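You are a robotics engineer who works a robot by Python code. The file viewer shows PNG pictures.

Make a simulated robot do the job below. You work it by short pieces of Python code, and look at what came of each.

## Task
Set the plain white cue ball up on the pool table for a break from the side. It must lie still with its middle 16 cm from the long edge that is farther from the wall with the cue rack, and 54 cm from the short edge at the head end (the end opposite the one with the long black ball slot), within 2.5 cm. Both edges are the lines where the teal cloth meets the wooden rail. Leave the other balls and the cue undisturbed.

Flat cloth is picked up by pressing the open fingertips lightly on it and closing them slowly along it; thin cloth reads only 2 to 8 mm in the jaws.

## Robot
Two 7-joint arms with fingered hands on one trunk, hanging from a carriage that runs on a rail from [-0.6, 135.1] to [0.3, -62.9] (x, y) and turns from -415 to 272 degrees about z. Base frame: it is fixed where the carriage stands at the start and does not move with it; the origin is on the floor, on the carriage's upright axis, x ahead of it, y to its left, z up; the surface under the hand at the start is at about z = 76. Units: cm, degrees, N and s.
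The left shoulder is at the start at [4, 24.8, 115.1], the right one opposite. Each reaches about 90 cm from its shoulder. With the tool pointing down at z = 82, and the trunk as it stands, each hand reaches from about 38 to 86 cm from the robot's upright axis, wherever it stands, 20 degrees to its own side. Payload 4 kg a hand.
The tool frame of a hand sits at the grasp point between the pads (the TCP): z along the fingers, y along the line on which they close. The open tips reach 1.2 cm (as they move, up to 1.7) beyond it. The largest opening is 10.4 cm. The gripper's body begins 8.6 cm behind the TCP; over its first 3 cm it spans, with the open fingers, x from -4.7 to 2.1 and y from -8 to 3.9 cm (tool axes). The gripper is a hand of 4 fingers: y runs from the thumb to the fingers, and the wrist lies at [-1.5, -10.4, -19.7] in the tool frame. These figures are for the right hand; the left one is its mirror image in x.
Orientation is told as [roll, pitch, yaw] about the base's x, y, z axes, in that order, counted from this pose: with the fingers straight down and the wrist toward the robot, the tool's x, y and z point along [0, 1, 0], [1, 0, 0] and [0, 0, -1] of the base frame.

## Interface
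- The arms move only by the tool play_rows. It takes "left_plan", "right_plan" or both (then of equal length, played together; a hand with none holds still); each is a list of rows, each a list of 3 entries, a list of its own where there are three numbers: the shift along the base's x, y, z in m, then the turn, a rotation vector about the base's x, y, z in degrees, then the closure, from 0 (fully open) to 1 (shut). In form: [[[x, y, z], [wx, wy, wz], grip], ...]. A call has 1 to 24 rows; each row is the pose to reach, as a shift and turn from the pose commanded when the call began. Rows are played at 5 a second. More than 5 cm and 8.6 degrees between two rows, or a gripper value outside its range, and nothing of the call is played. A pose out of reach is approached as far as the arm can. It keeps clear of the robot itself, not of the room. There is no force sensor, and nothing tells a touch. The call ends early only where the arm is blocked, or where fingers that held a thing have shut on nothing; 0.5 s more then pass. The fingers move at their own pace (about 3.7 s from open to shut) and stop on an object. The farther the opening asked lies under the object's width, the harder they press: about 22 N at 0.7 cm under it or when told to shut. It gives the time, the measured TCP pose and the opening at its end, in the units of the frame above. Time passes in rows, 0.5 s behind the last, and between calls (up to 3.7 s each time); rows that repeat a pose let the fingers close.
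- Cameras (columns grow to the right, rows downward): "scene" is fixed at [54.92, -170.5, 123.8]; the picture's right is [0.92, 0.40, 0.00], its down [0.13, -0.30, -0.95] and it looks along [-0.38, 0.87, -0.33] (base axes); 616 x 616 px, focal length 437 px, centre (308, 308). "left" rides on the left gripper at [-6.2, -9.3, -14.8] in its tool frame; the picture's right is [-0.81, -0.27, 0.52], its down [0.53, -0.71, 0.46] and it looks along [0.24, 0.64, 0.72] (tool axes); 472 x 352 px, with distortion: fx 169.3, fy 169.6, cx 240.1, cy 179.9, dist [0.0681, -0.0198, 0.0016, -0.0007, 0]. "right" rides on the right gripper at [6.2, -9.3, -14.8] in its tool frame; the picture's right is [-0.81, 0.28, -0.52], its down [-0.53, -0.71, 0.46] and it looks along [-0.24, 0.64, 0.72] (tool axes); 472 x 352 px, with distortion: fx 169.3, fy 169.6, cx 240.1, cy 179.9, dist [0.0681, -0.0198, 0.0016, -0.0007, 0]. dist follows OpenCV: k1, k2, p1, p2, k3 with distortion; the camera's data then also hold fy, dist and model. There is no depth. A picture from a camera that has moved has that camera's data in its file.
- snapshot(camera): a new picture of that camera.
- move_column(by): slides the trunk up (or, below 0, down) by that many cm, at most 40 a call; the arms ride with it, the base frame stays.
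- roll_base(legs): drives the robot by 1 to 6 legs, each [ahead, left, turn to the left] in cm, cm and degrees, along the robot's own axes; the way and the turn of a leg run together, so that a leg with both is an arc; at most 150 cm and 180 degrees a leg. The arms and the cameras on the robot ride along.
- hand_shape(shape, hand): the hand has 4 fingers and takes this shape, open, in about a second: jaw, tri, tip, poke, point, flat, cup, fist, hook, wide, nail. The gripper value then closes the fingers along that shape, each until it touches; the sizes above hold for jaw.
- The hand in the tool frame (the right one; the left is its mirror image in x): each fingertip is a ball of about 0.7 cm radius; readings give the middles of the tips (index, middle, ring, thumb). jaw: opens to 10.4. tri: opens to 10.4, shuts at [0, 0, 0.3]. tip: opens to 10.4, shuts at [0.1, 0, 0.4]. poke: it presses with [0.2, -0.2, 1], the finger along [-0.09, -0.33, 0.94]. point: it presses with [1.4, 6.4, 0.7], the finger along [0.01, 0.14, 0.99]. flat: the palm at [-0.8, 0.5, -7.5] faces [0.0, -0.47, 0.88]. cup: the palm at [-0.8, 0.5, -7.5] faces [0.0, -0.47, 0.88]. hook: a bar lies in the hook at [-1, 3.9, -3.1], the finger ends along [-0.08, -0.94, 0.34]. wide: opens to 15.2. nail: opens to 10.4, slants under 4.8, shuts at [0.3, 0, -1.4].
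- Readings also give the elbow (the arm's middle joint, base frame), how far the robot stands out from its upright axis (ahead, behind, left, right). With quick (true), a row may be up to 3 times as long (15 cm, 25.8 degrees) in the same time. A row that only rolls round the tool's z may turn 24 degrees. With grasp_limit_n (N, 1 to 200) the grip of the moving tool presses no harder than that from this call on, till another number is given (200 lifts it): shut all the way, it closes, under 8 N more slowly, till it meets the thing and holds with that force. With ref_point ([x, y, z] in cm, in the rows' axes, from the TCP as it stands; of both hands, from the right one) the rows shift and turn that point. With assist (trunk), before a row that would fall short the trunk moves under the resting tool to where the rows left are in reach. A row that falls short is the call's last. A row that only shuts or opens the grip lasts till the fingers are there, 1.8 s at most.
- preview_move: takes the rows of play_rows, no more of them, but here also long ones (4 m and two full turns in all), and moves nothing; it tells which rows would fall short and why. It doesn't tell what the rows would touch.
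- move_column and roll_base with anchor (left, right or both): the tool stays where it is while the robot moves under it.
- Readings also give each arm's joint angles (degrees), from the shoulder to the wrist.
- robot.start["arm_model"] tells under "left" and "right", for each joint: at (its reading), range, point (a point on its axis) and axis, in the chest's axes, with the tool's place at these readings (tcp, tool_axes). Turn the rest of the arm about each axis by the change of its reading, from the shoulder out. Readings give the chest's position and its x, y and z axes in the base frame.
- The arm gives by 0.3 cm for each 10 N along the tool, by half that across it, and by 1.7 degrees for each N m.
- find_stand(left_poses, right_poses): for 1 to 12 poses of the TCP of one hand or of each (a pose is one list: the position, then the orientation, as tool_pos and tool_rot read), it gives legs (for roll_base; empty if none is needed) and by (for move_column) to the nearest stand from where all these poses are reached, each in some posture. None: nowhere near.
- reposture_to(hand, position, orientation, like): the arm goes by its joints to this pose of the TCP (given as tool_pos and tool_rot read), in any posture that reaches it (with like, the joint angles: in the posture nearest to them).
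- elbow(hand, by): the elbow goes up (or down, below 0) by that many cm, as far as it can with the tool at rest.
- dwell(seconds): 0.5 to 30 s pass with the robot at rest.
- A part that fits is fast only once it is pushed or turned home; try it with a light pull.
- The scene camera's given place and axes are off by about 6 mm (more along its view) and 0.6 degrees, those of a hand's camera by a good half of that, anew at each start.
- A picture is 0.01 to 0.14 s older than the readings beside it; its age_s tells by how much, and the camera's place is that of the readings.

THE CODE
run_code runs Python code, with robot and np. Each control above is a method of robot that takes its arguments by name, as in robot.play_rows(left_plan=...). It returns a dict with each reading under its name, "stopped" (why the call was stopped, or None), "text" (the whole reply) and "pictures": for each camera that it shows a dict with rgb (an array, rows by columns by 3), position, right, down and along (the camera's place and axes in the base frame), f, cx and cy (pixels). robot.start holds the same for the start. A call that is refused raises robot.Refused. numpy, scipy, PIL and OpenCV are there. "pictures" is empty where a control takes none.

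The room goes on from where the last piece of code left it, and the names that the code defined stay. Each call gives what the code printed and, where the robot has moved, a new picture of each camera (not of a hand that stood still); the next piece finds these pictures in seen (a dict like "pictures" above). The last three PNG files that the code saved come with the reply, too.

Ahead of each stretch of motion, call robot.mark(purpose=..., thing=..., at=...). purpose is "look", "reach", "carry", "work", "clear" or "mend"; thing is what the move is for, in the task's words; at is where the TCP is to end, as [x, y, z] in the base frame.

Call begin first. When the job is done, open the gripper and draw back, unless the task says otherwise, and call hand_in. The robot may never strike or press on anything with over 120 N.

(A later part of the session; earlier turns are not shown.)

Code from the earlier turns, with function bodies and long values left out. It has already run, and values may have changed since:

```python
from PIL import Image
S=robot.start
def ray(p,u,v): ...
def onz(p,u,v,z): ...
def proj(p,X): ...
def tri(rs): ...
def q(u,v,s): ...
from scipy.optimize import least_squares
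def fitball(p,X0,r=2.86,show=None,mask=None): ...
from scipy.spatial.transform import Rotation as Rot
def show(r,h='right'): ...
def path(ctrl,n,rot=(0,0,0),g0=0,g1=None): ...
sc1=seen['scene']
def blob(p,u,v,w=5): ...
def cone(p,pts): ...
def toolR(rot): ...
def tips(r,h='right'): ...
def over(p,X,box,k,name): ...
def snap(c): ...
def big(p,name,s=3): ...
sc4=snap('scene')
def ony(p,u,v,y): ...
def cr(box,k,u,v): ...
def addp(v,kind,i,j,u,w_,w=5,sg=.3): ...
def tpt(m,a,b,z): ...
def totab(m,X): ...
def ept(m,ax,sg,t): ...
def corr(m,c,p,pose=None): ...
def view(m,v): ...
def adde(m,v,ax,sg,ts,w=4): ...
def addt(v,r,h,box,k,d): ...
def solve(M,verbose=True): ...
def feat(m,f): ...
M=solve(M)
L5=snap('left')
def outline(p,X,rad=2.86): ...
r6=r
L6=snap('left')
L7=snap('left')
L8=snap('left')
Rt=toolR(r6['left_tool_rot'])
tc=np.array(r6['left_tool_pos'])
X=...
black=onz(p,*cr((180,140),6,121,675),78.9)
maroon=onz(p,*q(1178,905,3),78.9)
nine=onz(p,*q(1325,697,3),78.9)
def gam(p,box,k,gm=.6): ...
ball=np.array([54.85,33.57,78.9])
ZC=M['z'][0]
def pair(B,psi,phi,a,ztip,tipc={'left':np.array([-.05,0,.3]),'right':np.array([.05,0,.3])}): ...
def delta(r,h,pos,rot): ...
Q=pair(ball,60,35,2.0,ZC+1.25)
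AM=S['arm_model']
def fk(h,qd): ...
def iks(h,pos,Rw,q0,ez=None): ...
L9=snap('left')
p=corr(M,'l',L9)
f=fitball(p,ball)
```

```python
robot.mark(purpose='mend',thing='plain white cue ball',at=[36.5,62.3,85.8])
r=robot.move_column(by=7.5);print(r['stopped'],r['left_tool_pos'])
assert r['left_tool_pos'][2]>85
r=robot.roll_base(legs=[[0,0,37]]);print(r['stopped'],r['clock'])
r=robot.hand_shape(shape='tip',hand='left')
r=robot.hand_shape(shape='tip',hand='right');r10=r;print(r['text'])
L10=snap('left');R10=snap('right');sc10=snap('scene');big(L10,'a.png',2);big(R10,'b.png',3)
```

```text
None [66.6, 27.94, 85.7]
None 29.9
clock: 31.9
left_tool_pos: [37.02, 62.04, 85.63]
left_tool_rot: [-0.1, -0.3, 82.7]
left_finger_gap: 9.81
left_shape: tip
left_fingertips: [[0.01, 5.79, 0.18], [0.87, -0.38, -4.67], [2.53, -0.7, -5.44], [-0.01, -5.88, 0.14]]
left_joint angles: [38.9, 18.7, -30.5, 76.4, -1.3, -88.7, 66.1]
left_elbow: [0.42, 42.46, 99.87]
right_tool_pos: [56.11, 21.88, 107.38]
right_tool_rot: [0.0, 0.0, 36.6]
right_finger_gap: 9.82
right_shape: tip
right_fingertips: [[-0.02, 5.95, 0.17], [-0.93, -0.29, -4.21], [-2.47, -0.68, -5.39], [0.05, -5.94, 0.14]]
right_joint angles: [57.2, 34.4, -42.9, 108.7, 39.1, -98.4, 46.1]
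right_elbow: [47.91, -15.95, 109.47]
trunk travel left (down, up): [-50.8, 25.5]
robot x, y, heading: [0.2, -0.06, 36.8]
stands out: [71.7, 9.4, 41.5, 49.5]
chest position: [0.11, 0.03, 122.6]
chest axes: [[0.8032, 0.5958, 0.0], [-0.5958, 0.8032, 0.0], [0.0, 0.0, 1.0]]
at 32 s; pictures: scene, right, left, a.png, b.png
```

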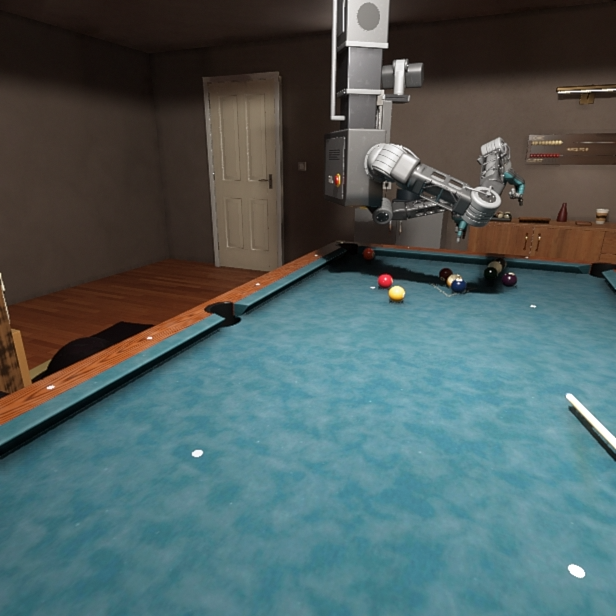

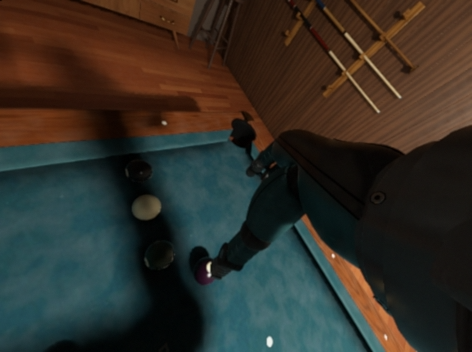

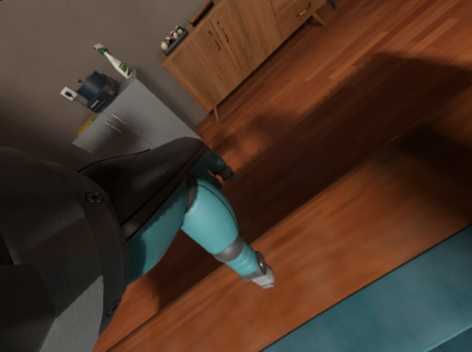

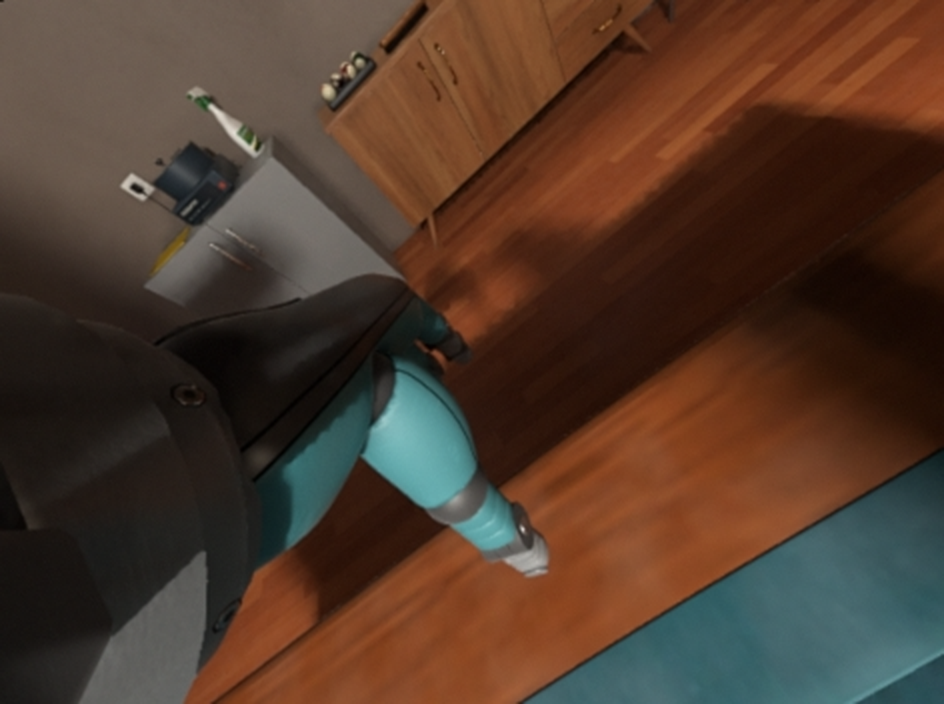

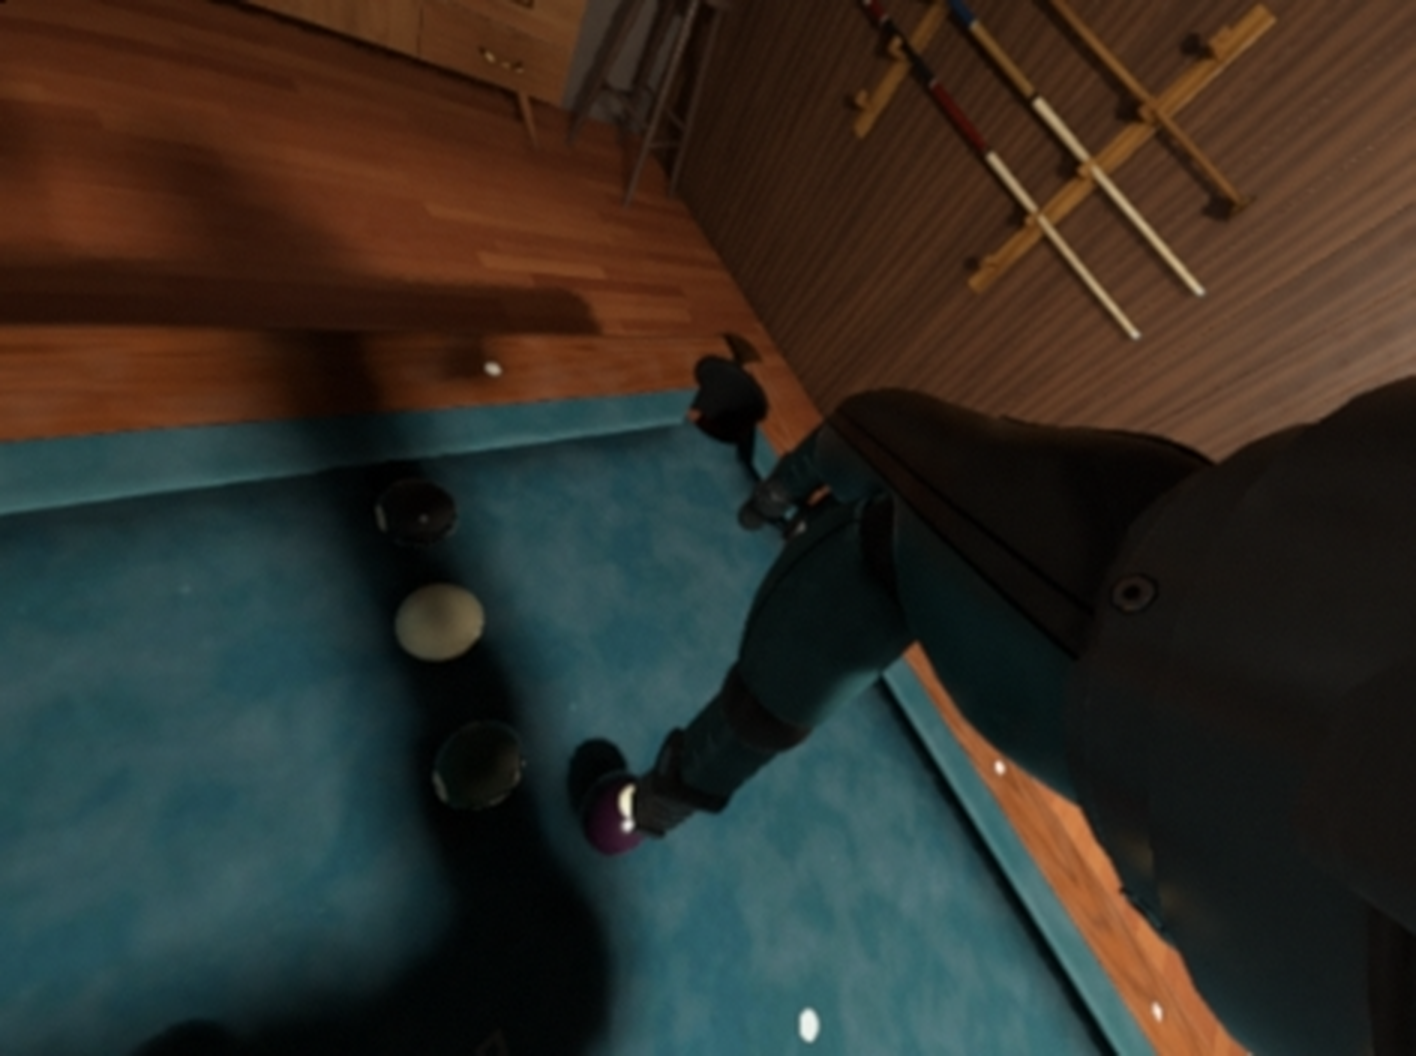

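```python
p=corr(M,'r',R10);f=fitball(p,ball);print('ball R',f[0]+f[1]*(78.9-f[0][2])/f[1][2],'black',onz(p,*q(415,513,3),78.9),'green',onz(p,*q(479,765,3),78.9))
print('spot',onz(p,*blob(R10,269,341,8),ZC),feat(M,('spot',1,1)))
green=np.r_[M['green'],78.9];purple=np.r_[M['purple'],78.9]
def handpts(h,pos,R,hh=2.1):
    s=1 if h=='right' else -1;e=hh-2.1
    ch=[[(0,-hh,.25,.85),(.1,-2.7-.7*e,-1.9,1.1),(.4,-2.9,-5.2,1.3),(.8,-2,-9,1.8)],
        [(0,hh,.3,.75),(.15,2.9+.8*e,-1.1,.8),(.35,3.9+.5*e,-3.2,.9),(.7,3.8,-7,1.2)],
        [(-.9,-.3,-4.5,.75),(-1,.4,-3.0,.8),(-1,3.0,-3.0,.9),(-1.1,3.9,-6.8,1.2)],
        [(-2.5,-.7,-5.4,.75),(-2.6,0,-3.8,.8),(-2.7,2.9,-3.3,.9),(-2.8,3.8,-7,1.2)],
        [(-3.3,3,-7.8,1.4),(-3.3,-4,-12,1.6),(-1.5,-7,-15.5,3.5),(-1.5,-10.4,-19.7,5.5)],
        [(6.2,-9.3,-14.8,2.2),(6.5,-10.3,-16,2.2)]]
    A=np.concatenate([np.linspace(c[i],c[i+1],5) for c in ch for i in range(len(c)-1)]);A[:,0]*=s
    return pos+A[:,:3]@R.T,A[:,3]
def check(r,pl,B,hh=None):
    for i in range(len(pl['left'])):
        H={}
        for h in pl:
            row=pl[h][i];H[h]=handpts(h,np.array(r[h+'_tool_pos'])+100*np.array(row[0]),Rot.from_rotvec(row[1],degrees=True).as_matrix()@toolR(r[h+'_tool_rot']),hh or ((1-row[2])*10.4+1.4)/2)
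        X=np.r_[H['left'][0],H['right'][0]];rad=np.r_[H['left'][1],H['right'][1]]
        o={k:round(float((np.linalg.norm(X-b,axis=1)-rad).min()-2.86),1) for k,b in B.items()}
        T=np.array([totab(M,x) for x in X]);dd=np.maximum(0,np.minimum(M['E'][0]-4.7-abs(T[:,0]),M['E'][1]-4.7-abs(T[:,1])))
        o['rail']=round(float((np.hypot(dd,np.maximum(0,X[:,2]-80.25))-rad).min()),1);o['cloth']=round(float((X[:,2]-rad).min()-ZC),1)
        o['hands']=round(float((np.linalg.norm(H['left'][0][:,None]-H['right'][0],axis=2)-H['left'][1][:,None]-H['right'][1]).min()),1)
        print(i,o)
PSI,PHI,GR=60,35,.73
Q=pair(ball,PSI,PHI,5.0,83.5);pl={}
for h in Q:
    d_,w_=delta(r10,h,*Q[h]);u=(Q[h][0]-ball)*[1,1,0];u/=np.linalg.norm(u)
    pl[h]=path([d_+5*u+[0,0,6],d_],13,rot=w_,g0=0,g1=GR)
    for k,row in enumerate(pl[h]):row[2]=GR*(k+1)/13
check(r10,pl,{'cue':ball,'black':black,'green':green,'purple':purple})
print(robot.preview_move(left_plan=pl['left'],right_plan=pl['right'])['text'])
```

```text
ball R [54.48 33.69 78.9 ] black [55.97 43.24 78.9 ] green [53.16 22.61 78.9 ]
spot [68.63 -8.32 76.04] [68.71 -8.09 76.04]
0 {'cue': 25.9, 'black': 20.7, 'green': 24.5, 'purple': 25.9, 'rail': 4.3, 'cloth': 8.5, 'hands': 28.5}
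1 {'cue': 25.0, 'black': 19.9, 'green': 23.5, 'purple': 24.9, 'rail': 4.6, 'cloth': 8.8, 'hands': 27.6}
2 {'cue': 23.4, 'black': 18.7, 'green': 21.9, 'purple': 23.3, 'rail': 4.9, 'cloth': 9.1, 'hands': 26.0}
3 {'cue': 21.4, 'black': 17.1, 'green': 19.7, 'purple': 21.2, 'rail': 5.2, 'cloth': 9.4, 'hands': 24.3}
4 {'cue': 18.9, 'black': 15.4, 'green': 17.3, 'purple': 18.9, 'rail': 5.5, 'cloth': 9.7, 'hands': 22.0}
5 {'cue': 16.4, 'black': 13.7, 'green': 14.7, 'purple': 16.6, 'rail': 5.8, 'cloth': 10.0, 'hands': 19.4}
6 {'cue': 13.7, 'black': 11.7, 'green': 12.2, 'purple': 14.5, 'rail': 5.9, 'cloth': 10.1, 'hands': 17.3}
7 {'cue': 11.2, 'black': 9.1, 'green': 9.9, 'purple': 12.9, 'rail': 5.9, 'cloth': 10.0, 'hands': 16.0}
8 {'cue': 8.8, 'black': 7.2, 'green': 8.1, 'purple': 11.9, 'rail': 6.6, 'cloth': 9.6, 'hands': 15.1}
9 {'cue': 6.8, 'black': 5.9, 'green': 6.7, 'purple': 11.5, 'rail': 7.6, 'cloth': 8.8, 'hands': 12.8}
10 {'cue': 5.0, 'black': 5.1, 'green': 5.9, 'purple': 11.3, 'rail': 7.6, 'cloth': 7.8, 'hands': 10.5}
11 {'cue': 3.9, 'black': 4.7, 'green': 5.6, 'purple': 11.3, 'rail': 7.4, 'cloth': 6.9, 'hands': 8.9}
12 {'cue': 3.5, 'black': 4.7, 'green': 5.7, 'purple': 11.4, 'rail': 7.3, 'cloth': 6.6, 'hands': 8.4}
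every row is in reach
left fingertips at the last pose, as now bent (base frame): [[53.3, 41.1, 83.7], [47.1, 37.5, 87.2], [45.4, 38.1, 87.0], [47.4, 31.0, 83.8]]
right fingertips at the last pose, as now bent (base frame): [[62.2, 36.0, 83.6], [61.9, 29.0, 86.7], [63.5, 27.6, 86.8], [56.3, 25.8, 83.6]]
at 32 s; pictures: scene
```

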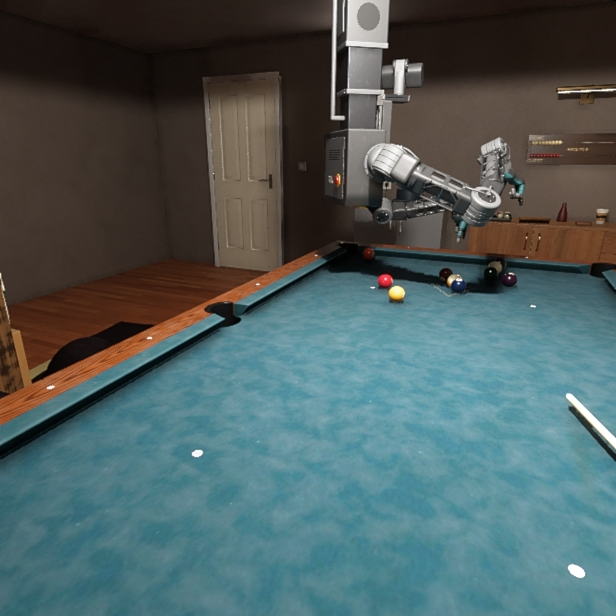

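```python
robot.mark(purpose='reach',thing='plain white cue ball',at=[56.6,32.5,77.5])
r=robot.play_rows(left_plan=pl['left'],right_plan=pl['right'],grasp_limit_n=15);r11=r;print(r['text'])
L11=snap('left');R11=snap('right');sc11=snap('scene')
T=np.r_[tips(r,'left')[[0,3]],tips(r,'right')[[0,3]]];print(T)
p=corr(M,'l',L11);over(p,np.r_[T,outline(p,ball)],(170,90,400,300),5,'a.png')
p=corr(M,'r',R11);over(p,np.r_[T,outline(p,ball)],(80,90,310,300),5,'b.png')
p=corr(M,'s',sc11);over(p,T,(420,200,560,305),8,'c.png')
```

```text
clock: 35.0
left_tool_pos: [50.4, 36.17, 83.93]
left_tool_rot: [-35.1, 0.1, 60.1]
left_finger_gap: 3.05
left_shape: tip
left_fingertips: [[-0.03, 1.86, 0.23], [0.94, -0.32, -4.88], [2.55, -0.7, -5.64], [-0.01, -2.07, 0.18]]
left_joint angles: [27.4, 11.4, -43.2, 88.7, 1.5, -58.5, 83.3]
left_elbow: [-0.68, 35.77, 95.27]
right_tool_pos: [59.27, 30.93, 83.78]
right_tool_rot: [35.1, -0.2, 59.9]
right_finger_gap: 3.07
right_shape: tip
right_fingertips: [[-0.05, 2.0, 0.38], [-0.89, -0.32, -4.64], [-2.47, -0.68, -5.39], [0.04, -2.34, 0.29]]
right_joint angles: [42.7, 19.2, -33.5, 58.1, 74.6, -57.6, -7.6]
right_elbow: [41.67, -11.11, 101.77]
left joints allow a turn about the tool's z of: [170.0, -140.0]
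right joints allow a turn about the tool's z of: [100.0, -30.0]
trunk travel left (down, up): [-50.8, 25.5]
robot x, y, heading: [0.2, -0.06, 36.8]
stands out: [72.6, 9.4, 36.8, 41.6]
chest position: [0.1, 0.03, 122.62]
chest axes: [[0.8032, 0.5958, -0.0001], [-0.5958, 0.8032, 0.0], [0.0001, 0.0, 1.0]]
[[51.46 37.7  83.76]
 [49.46 34.32 83.79]
 [60.12 32.75 83.45]
 [57.92 29.01 83.56]]
at 35 s; pictures: scene, right, left, a.png, b.png, c.png
```

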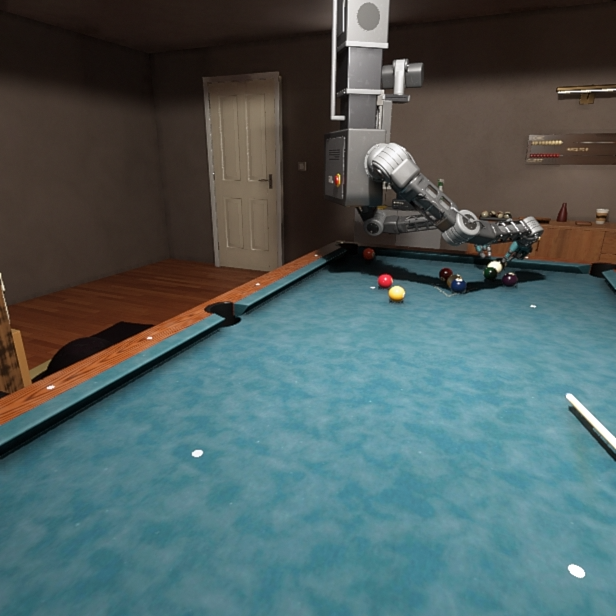

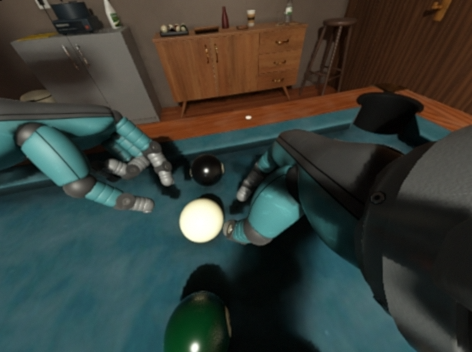

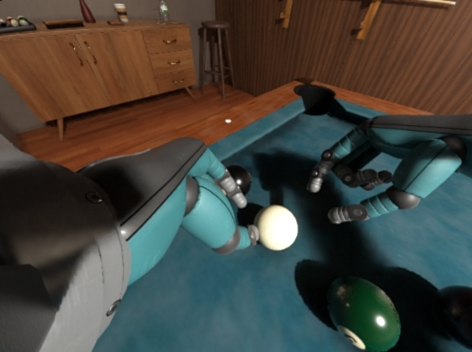

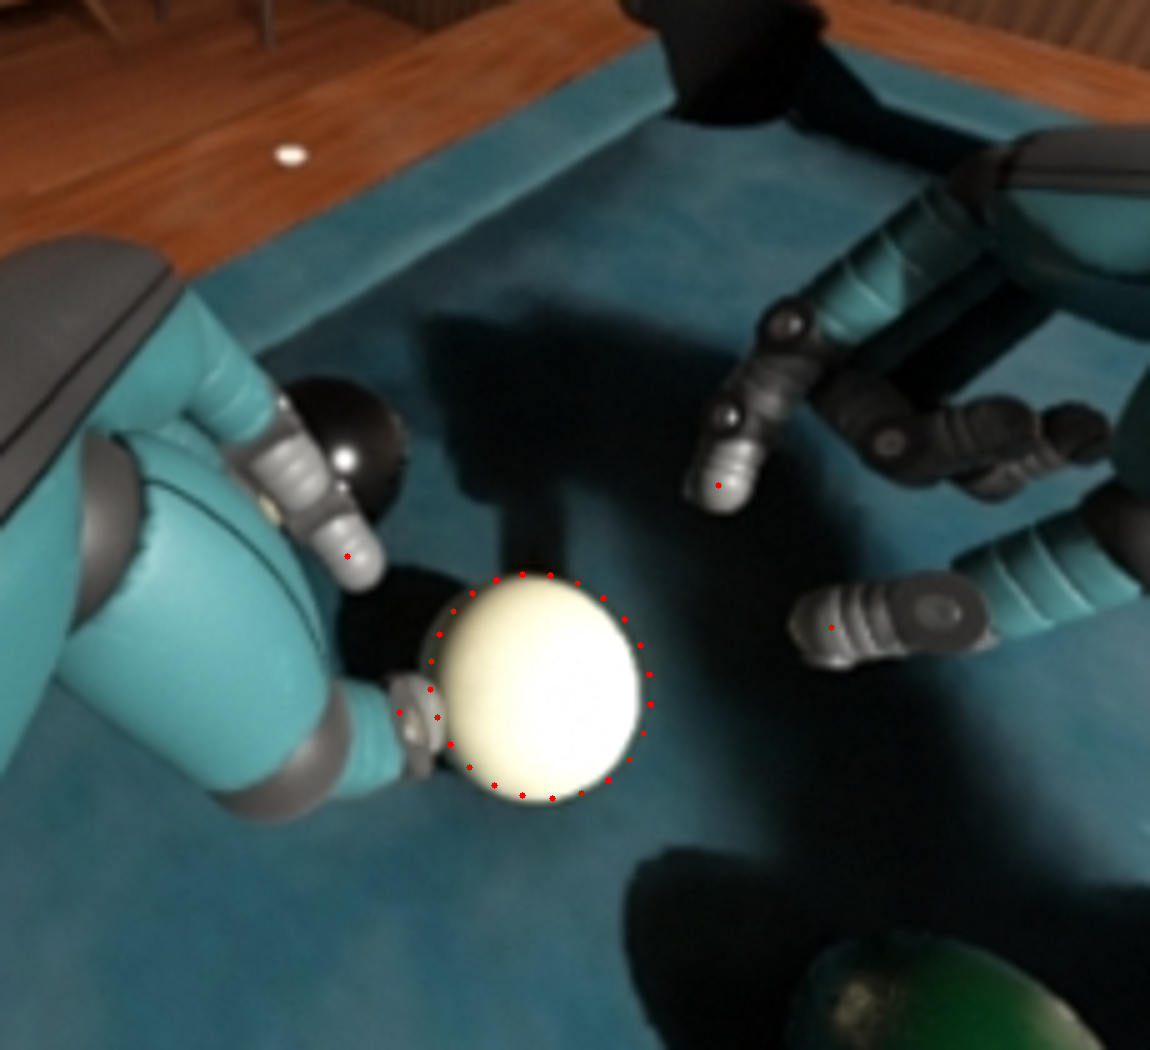

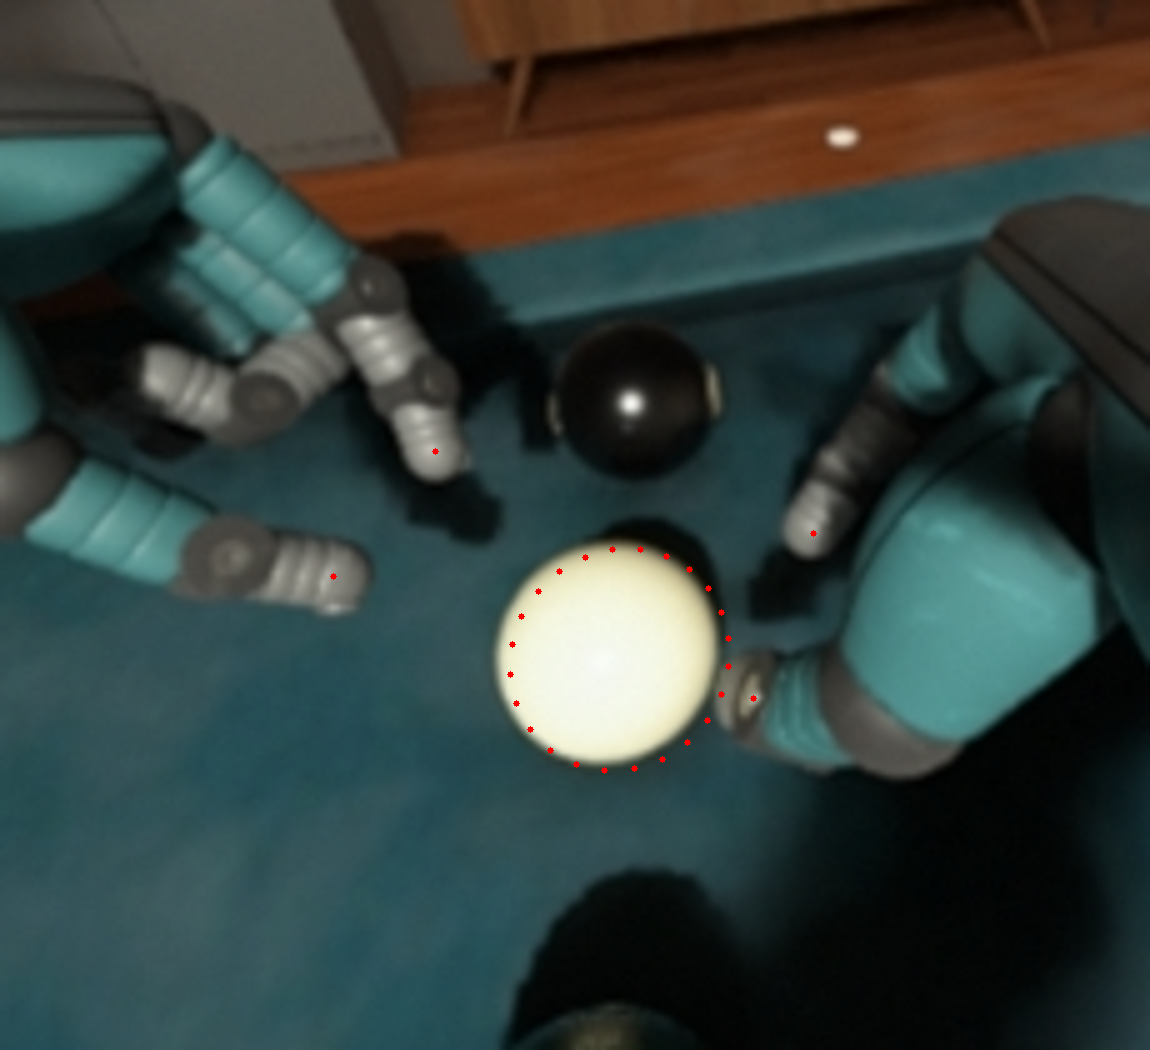

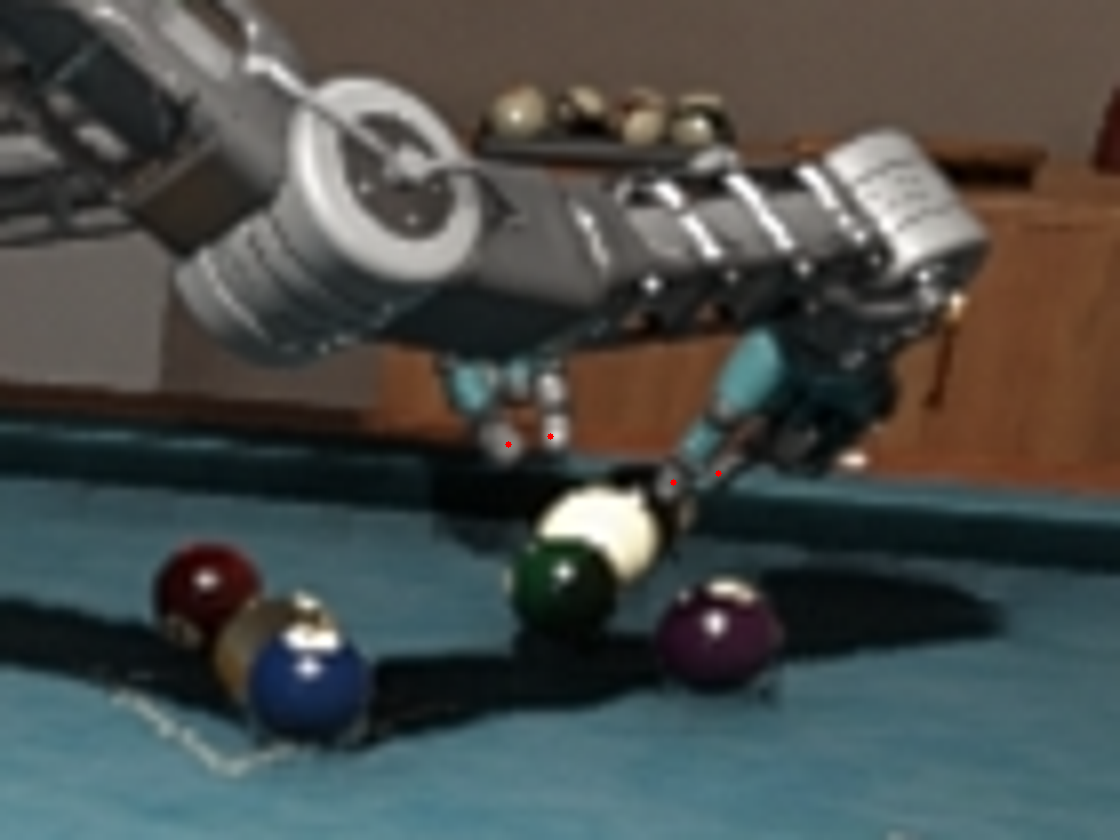

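```python
pL=corr(M,'l',L11);pR=corr(M,'r',R11)
fR=fitball(pR,ball,show='b.png')
gL=cone(pL,[cr((170,90),5,u,v) for u,v in [(535,575),(600,600),(636,660),(640,700),(620,762),(540,801),(470,774),(426,650),(460,598)]])
print(tri([fR[:2],gL[:2]]),[f[0]+f[1]*(78.9-f[0][2])/f[1][2] for f in(fR,gL)],[f[0]+f[1]*2.8575/np.sin(f[2]) for f in(fR,gL)])
ball=np.mean([f[0]+f[1]*(78.9-f[0][2])/f[1][2] for f in(fR,gL)],0);print(ball)
tipc={h:np.array([0,-.12,.28]) for h in('left','right')}
ZT=ZC+1.3
way=[(4.95,83.0),(4.8,81.8),(4.5,80.2),(4.15,78.7),(3.75,77.7),(3.35,ZT),(3.0,ZT),(2.75,ZT),(2.57,ZT),(2.42,ZT),(2.28,ZT),(2.15,ZT)]
pl={'left':[],'right':[]}
for a,z in way:
    Q=pair(ball,PSI,PHI,a,z,tipc)
    for h in pl: pl[h].append([list(map(float,(Q[h][0]-r11[h+'_tool_pos'])/100)),[0,0,0],GR])
check(r11,pl,{'cue':ball,'black':black,'green':green,'purple':purple},hh=2.07);print(Q)
print(robot.preview_move(left_plan=pl['left'],right_plan=pl['right'])['text'])
```

```text
(array([54.56, 33.68, 79.15]), [0.03, 0.03]) [array([54.53, 33.86, 78.9 ]), array([54.68, 33.7 , 78.9 ])] [array([54.53, 33.9 , 78.85]), array([54.68, 33.7 , 78.9 ])]
[54.61 33.78 78.9 ]
0 {'cue': 3.0, 'black': 4.4, 'green': 5.6, 'purple': 11.1, 'rail': 6.8, 'cloth': 6.1, 'hands': 8.2}
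1 {'cue': 2.2, 'black': 3.8, 'green': 5.1, 'purple': 10.1, 'rail': 6.1, 'cloth': 4.9, 'hands': 7.9}
2 {'cue': 1.4, 'black': 3.0, 'green': 4.5, 'purple': 8.6, 'rail': 5.3, 'cloth': 3.3, 'hands': 7.3}
3 {'cue': 0.9, 'black': 2.3, 'green': 4.0, 'purple': 7.2, 'rail': 4.5, 'cloth': 1.8, 'hands': 6.6}
4 {'cue': 0.7, 'black': 1.8, 'green': 3.8, 'purple': 6.2, 'rail': 4.3, 'cloth': 0.8, 'hands': 5.8}
5 {'cue': 0.5, 'black': 1.6, 'green': 3.8, 'purple': 5.9, 'rail': 4.4, 'cloth': 0.5, 'hands': 5.0}
6 {'cue': 0.2, 'black': 1.5, 'green': 3.7, 'purple': 5.9, 'rail': 4.6, 'cloth': 0.5, 'hands': 4.3}
7 {'cue': 0.0, 'black': 1.5, 'green': 3.7, 'purple': 5.9, 'rail': 4.7, 'cloth': 0.5, 'hands': 3.8}
8 {'cue': -0.1, 'black': 1.4, 'green': 3.7, 'purple': 5.9, 'rail': 4.8, 'cloth': 0.5, 'hands': 3.5}
9 {'cue': -0.2, 'black': 1.4, 'green': 3.8, 'purple': 5.9, 'rail': 4.9, 'cloth': 0.5, 'hands': 3.2}
10 {'cue': -0.3, 'black': 1.4, 'green': 3.8, 'purple': 5.9, 'rail': 4.9, 'cloth': 0.5, 'hands': 2.9}
11 {'cue': -0.4, 'black': 1.4, 'green': 3.8, 'purple': 5.9, 'rail': 5.0, 'cloth': 0.5, 'hands': 2.6}
{'left': (array([52.67, 35.04, 77.57]), [-35, 0, 60]), 'right': (array([56.67, 32.73, 77.57]), [35, 0, 60])}
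every row is in reach
left fingertips at the last pose, as now bent (base frame): [[53.7, 36.4, 77.3], [49.3, 36.4, 80.9], [47.6, 37.0, 80.7], [51.6, 33.1, 77.4]]
right fingertips at the last pose, as now bent (base frame): [[57.6, 34.5, 77.2], [59.6, 30.7, 80.9], [60.9, 29.4, 80.6], [55.5, 30.7, 77.3]]
at 35 s; pictures: scene, b.png
```

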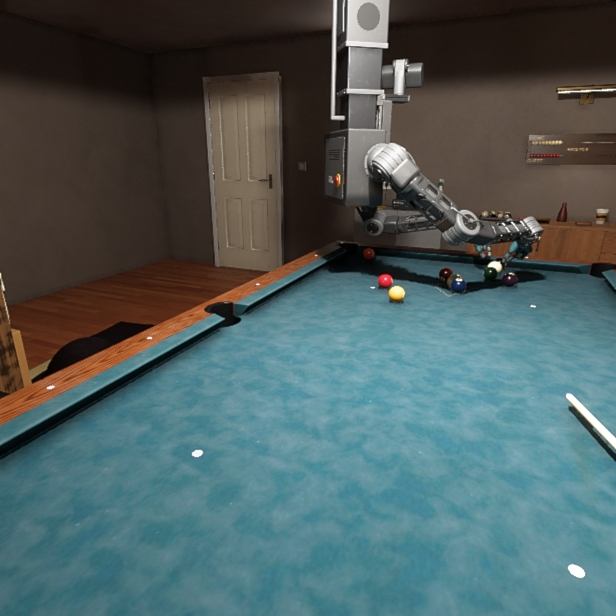

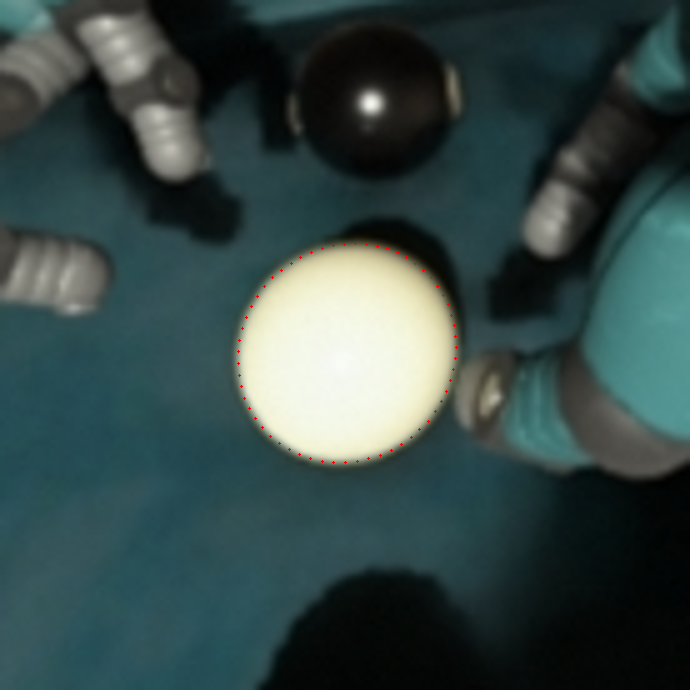

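```python
r=robot.play_rows(left_plan=pl['left'],right_plan=pl['right']);r12=r;print(r['text'])
def look2(r,B,box=None):
    L,R_,s_=snap('left'),snap('right'),snap('scene')
    T=np.r_[tips(r,'left')[[0,3]],tips(r,'right')[[0,3]]];print('tips',T,'centre',T.mean(0),'rho',np.linalg.norm((T-T.mean(0))[:,:2],axis=1))
    p=corr(M,'l',L);over(p,np.r_[T,outline(p,B)],(170,110,370,290),5,'a.png')
    p=corr(M,'r',R_);over(p,np.r_[T,outline(p,B)],(110,110,310,290),5,'b.png')
    p=corr(M,'s',s_);c=proj(p,B)[0].astype(int);over(p,T,box or (c[0]-70,c[1]-60,c[0]+70,c[1]+45),8,'c.png')
    return L,R_,s_
L12,R12,sc12=look2(r,ball)
```

```text
clock: 37.9
left_tool_pos: [52.51, 35.2, 77.39]
left_tool_rot: [-35.1, 0.1, 60.1]
left_finger_gap: 3.05
left_shape: tip
left_fingertips: [[-0.01, 2.08, 0.38], [0.97, -0.35, -4.75], [2.55, -0.7, -5.64], [-0.07, -2.2, 0.34]]
left_joint angles: [27.0, 5.8, -44.1, 75.1, -4.0, -48.6, 85.5]
left_elbow: [1.31, 33.1, 94.84]
right_tool_pos: [56.76, 32.67, 77.57]
right_tool_rot: [35.0, -0.2, 59.9]
right_finger_gap: 2.72
right_shape: tip
right_fingertips: [[0.05, 2.1, 0.4], [-0.94, -0.38, -4.67], [-2.47, -0.68, -5.39], [0.01, -2.18, 0.31]]
right_joint angles: [40.7, 13.8, -33.8, 50.1, 74.2, -51.9, -14.1]
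right_elbow: [39.79, -8.99, 99.83]
left joints allow a turn about the tool's z of: [120.0, -100.0]
right joints allow a turn about the tool's z of: [90.0, -20.0]
trunk travel left (down, up): [-50.8, 25.5]
robot x, y, heading: [0.2, -0.06, 36.8]
stands out: [71.7, 9.4, 33.8, 38.5]
chest position: [0.1, 0.04, 122.62]
chest axes: [[0.8032, 0.5958, 0.0], [-0.5958, 0.8032, 0.0001], [0.0001, 0.0, 1.0]]
tips [[53.74 36.89 77.08]
 [51.63 33.17 77.16]
 [57.58 34.62 77.28]
 [55.51 30.88 77.31]] centre [54.62 33.89 77.21] rho [3.12 3.07 3.05 3.14]
at 38 s; pictures: scene, right, left, a.png, b.png, c.png
```

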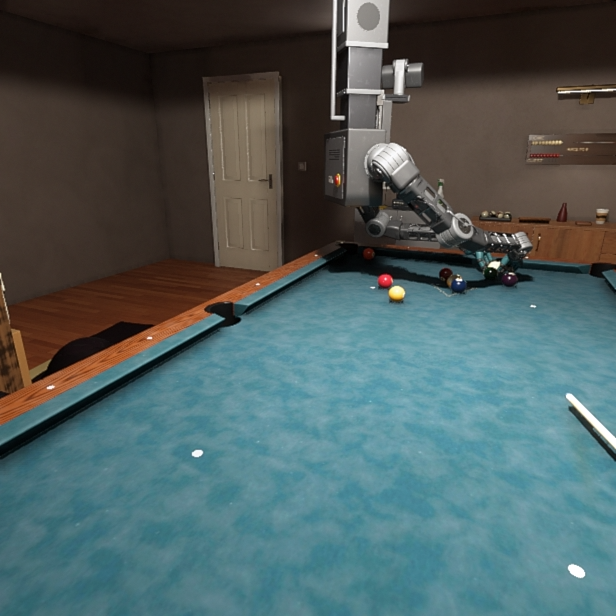

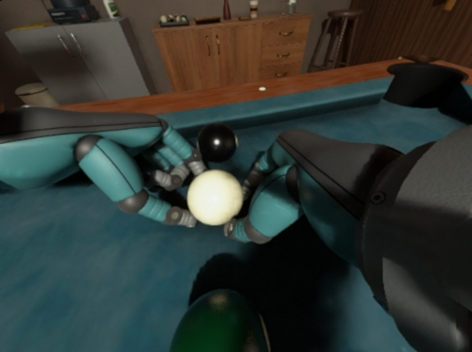

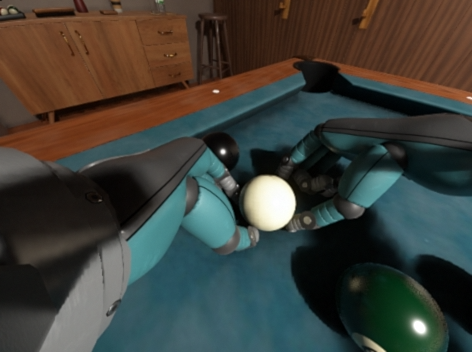

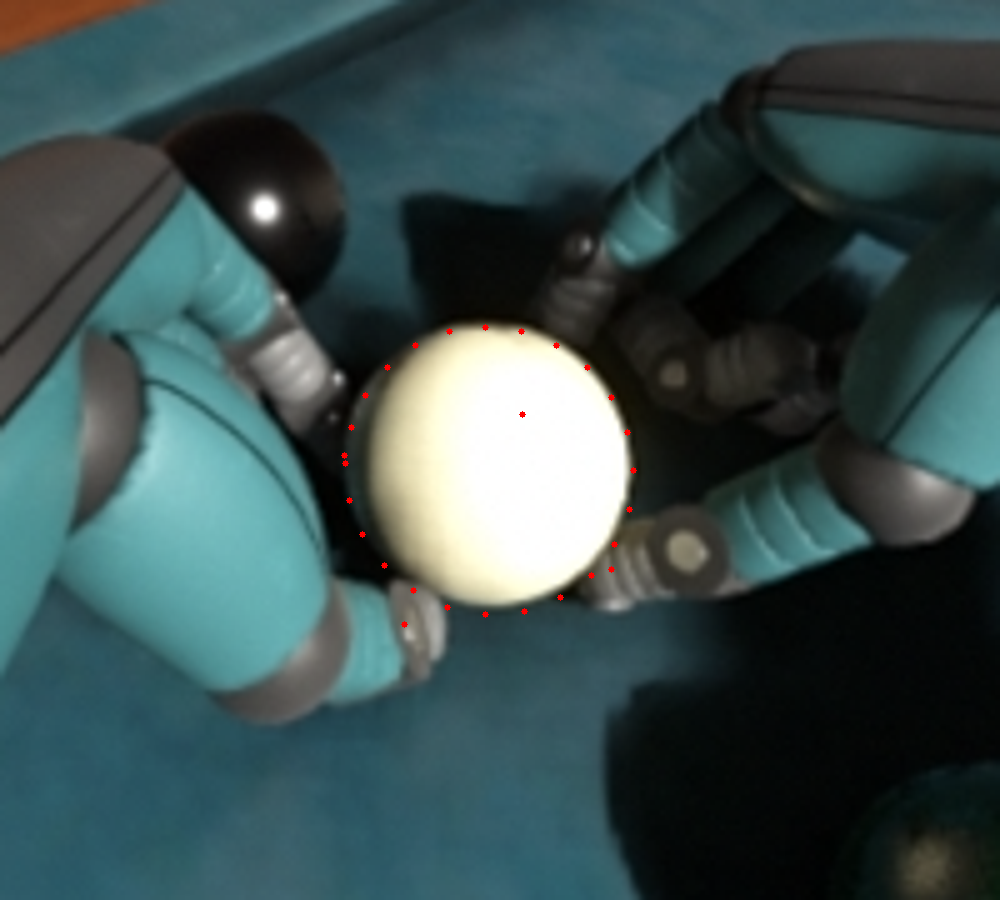

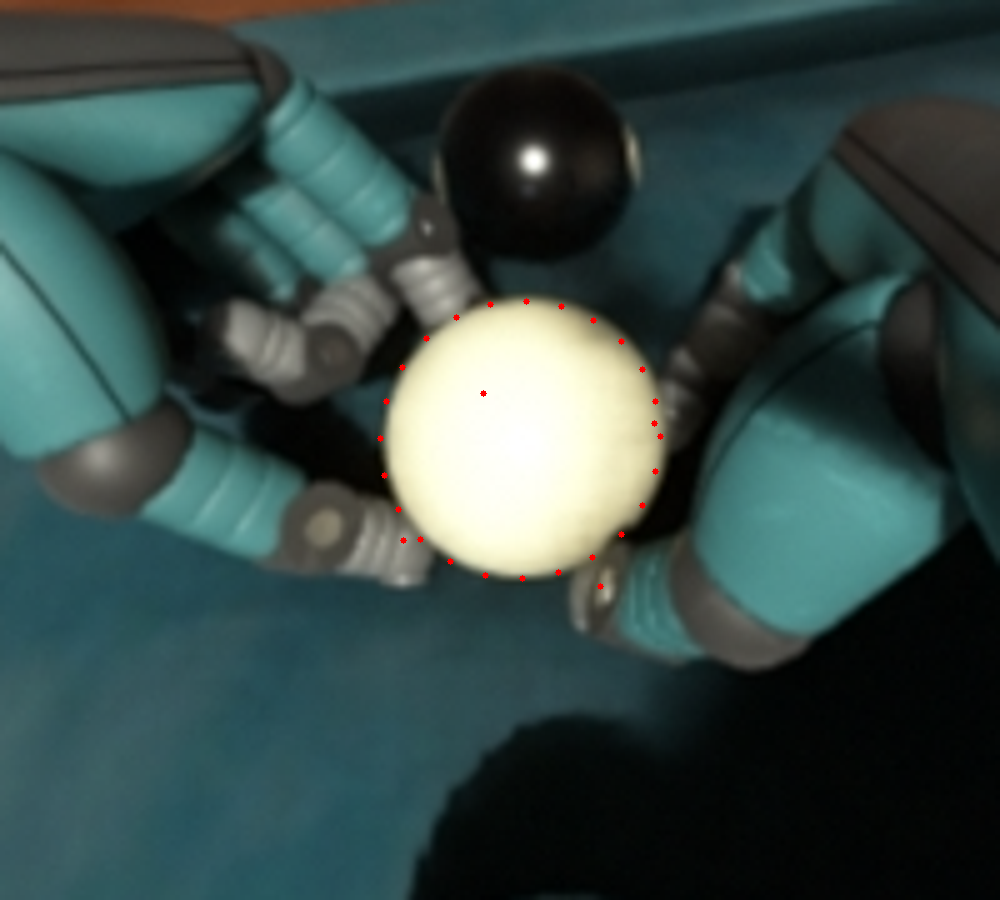

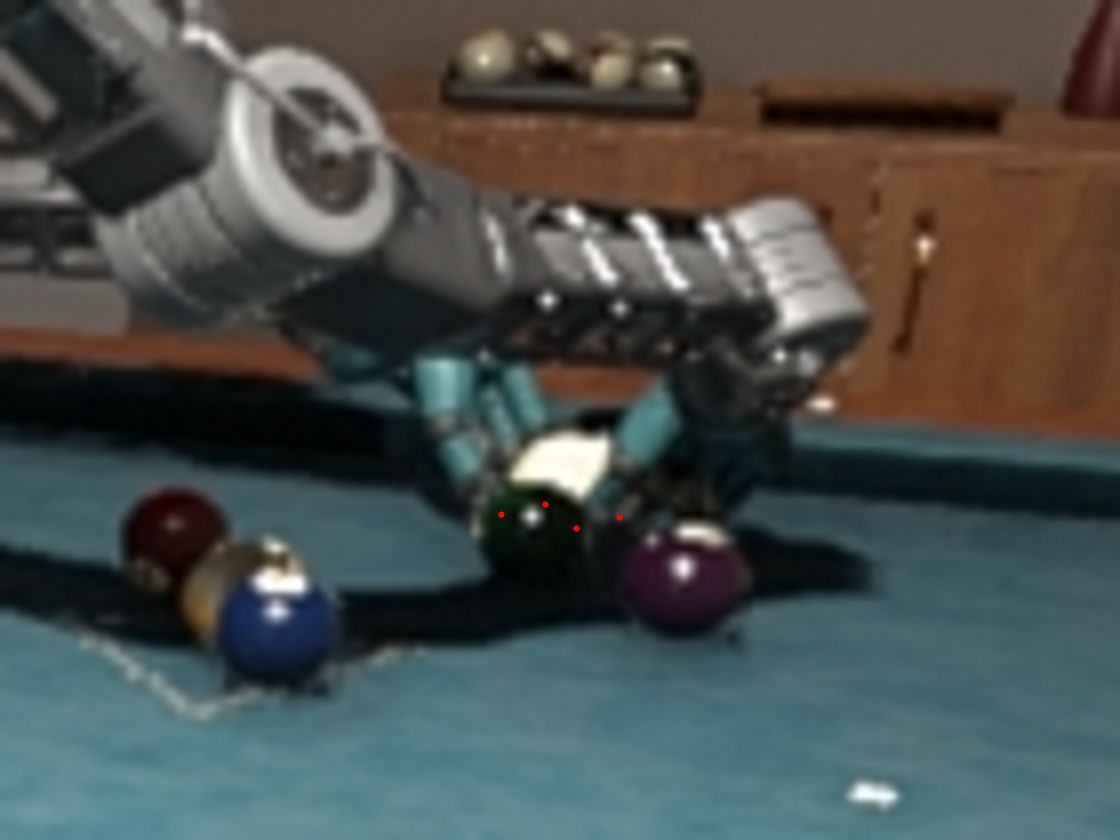

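```python
TGT=tpt(M,-M['E'][0]+16,-M['E'][1]+54,78.9)
robot.mark(purpose='carry',thing='plain white cue ball',at=[round(float(TGT[0]),1),round(float(TGT[1]),1),77.5])
u=np.array([-np.sin(np.radians(PSI)),np.cos(np.radians(PSI)),0])
pl={'left':[],'right':[]}
for i_,z in[(.08,.05),(.16,.2),(.22,.5),(.22,1.0),(.22,1.8),(.22,2.8),(.22,3.9),(.22,5.0),(.22,6.0),(.22,6.8),(.22,7.3),(.22,7.5)]:
    for h,s in(('left',1),('right',-1)):pl[h].append([list(map(float,(-s*i_*u+[0,0,z])/100)),[0,0,0],GR])
r=robot.play_rows(left_plan=pl['left'],right_plan=pl['right']);r13=r;show(r,'left');show(r)
L13,R13,sc13=look2(r,ball+[0,0,7.7])
```

```text
{'stopped': None, 'clock': 40.8, 'left_tool_pos': [52.82, 34.94, 85.11], 'left_tool_rot': [-35.1, 0.1, 60.1], 'left_finger_gap': 2.44, 'left_fingertips': [[-0.05, 1.94, 0.4], [0.87, -0.41, -4.82], [2.53, -0.71, -5.68], [0.1, -1.93, 0.19]], 'left_joint angles': [32.2, 9.6, -46.9, 85.2, 2.0, -59.5, 86.5], 'left_elbow': [1.75, 36.24, 96.41], 'chest position': [0.1, 0.03, 122.58], 'robot x, y, heading': [0.2, -0.06, 36.8]}
{'stopped': None, 'clock': 40.8, 'right_tool_pos': [56.53, 32.79, 85.13], 'right_tool_rot': [35.0, -0.2, 59.9], 'right_finger_gap': 2.27, 'right_fingertips': [[-0.03, 1.93, 0.41], [-0.84, -0.44, -4.89], [-2.51, -0.69, -5.7], [-0.09, -1.98, 0.26]], 'right_joint angles': [41.8, 19.2, -35.6, 64.2, 71.5, -56.8, -0.7], 'right_elbow': [41.67, -11.16, 100.91], 'left_elbow': [1.75, 36.24, 96.41], 'left_tool_pos': [52.82, 34.94, 85.11], 'chest position': [0.1, 0.03, 122.58], 'robot x, y, heading': [0.2, -0.06, 36.8]}
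tips [[54.02 36.49 84.81]
 [51.88 33.25 84.9 ]
 [57.32 34.57 84.78]
 [55.47 31.12 84.86]] centre [54.67 33.86 84.84] rho [2.71 2.86 2.74 2.85]
at 41 s; pictures: scene, right, left, a.png, b.png, c.png
```

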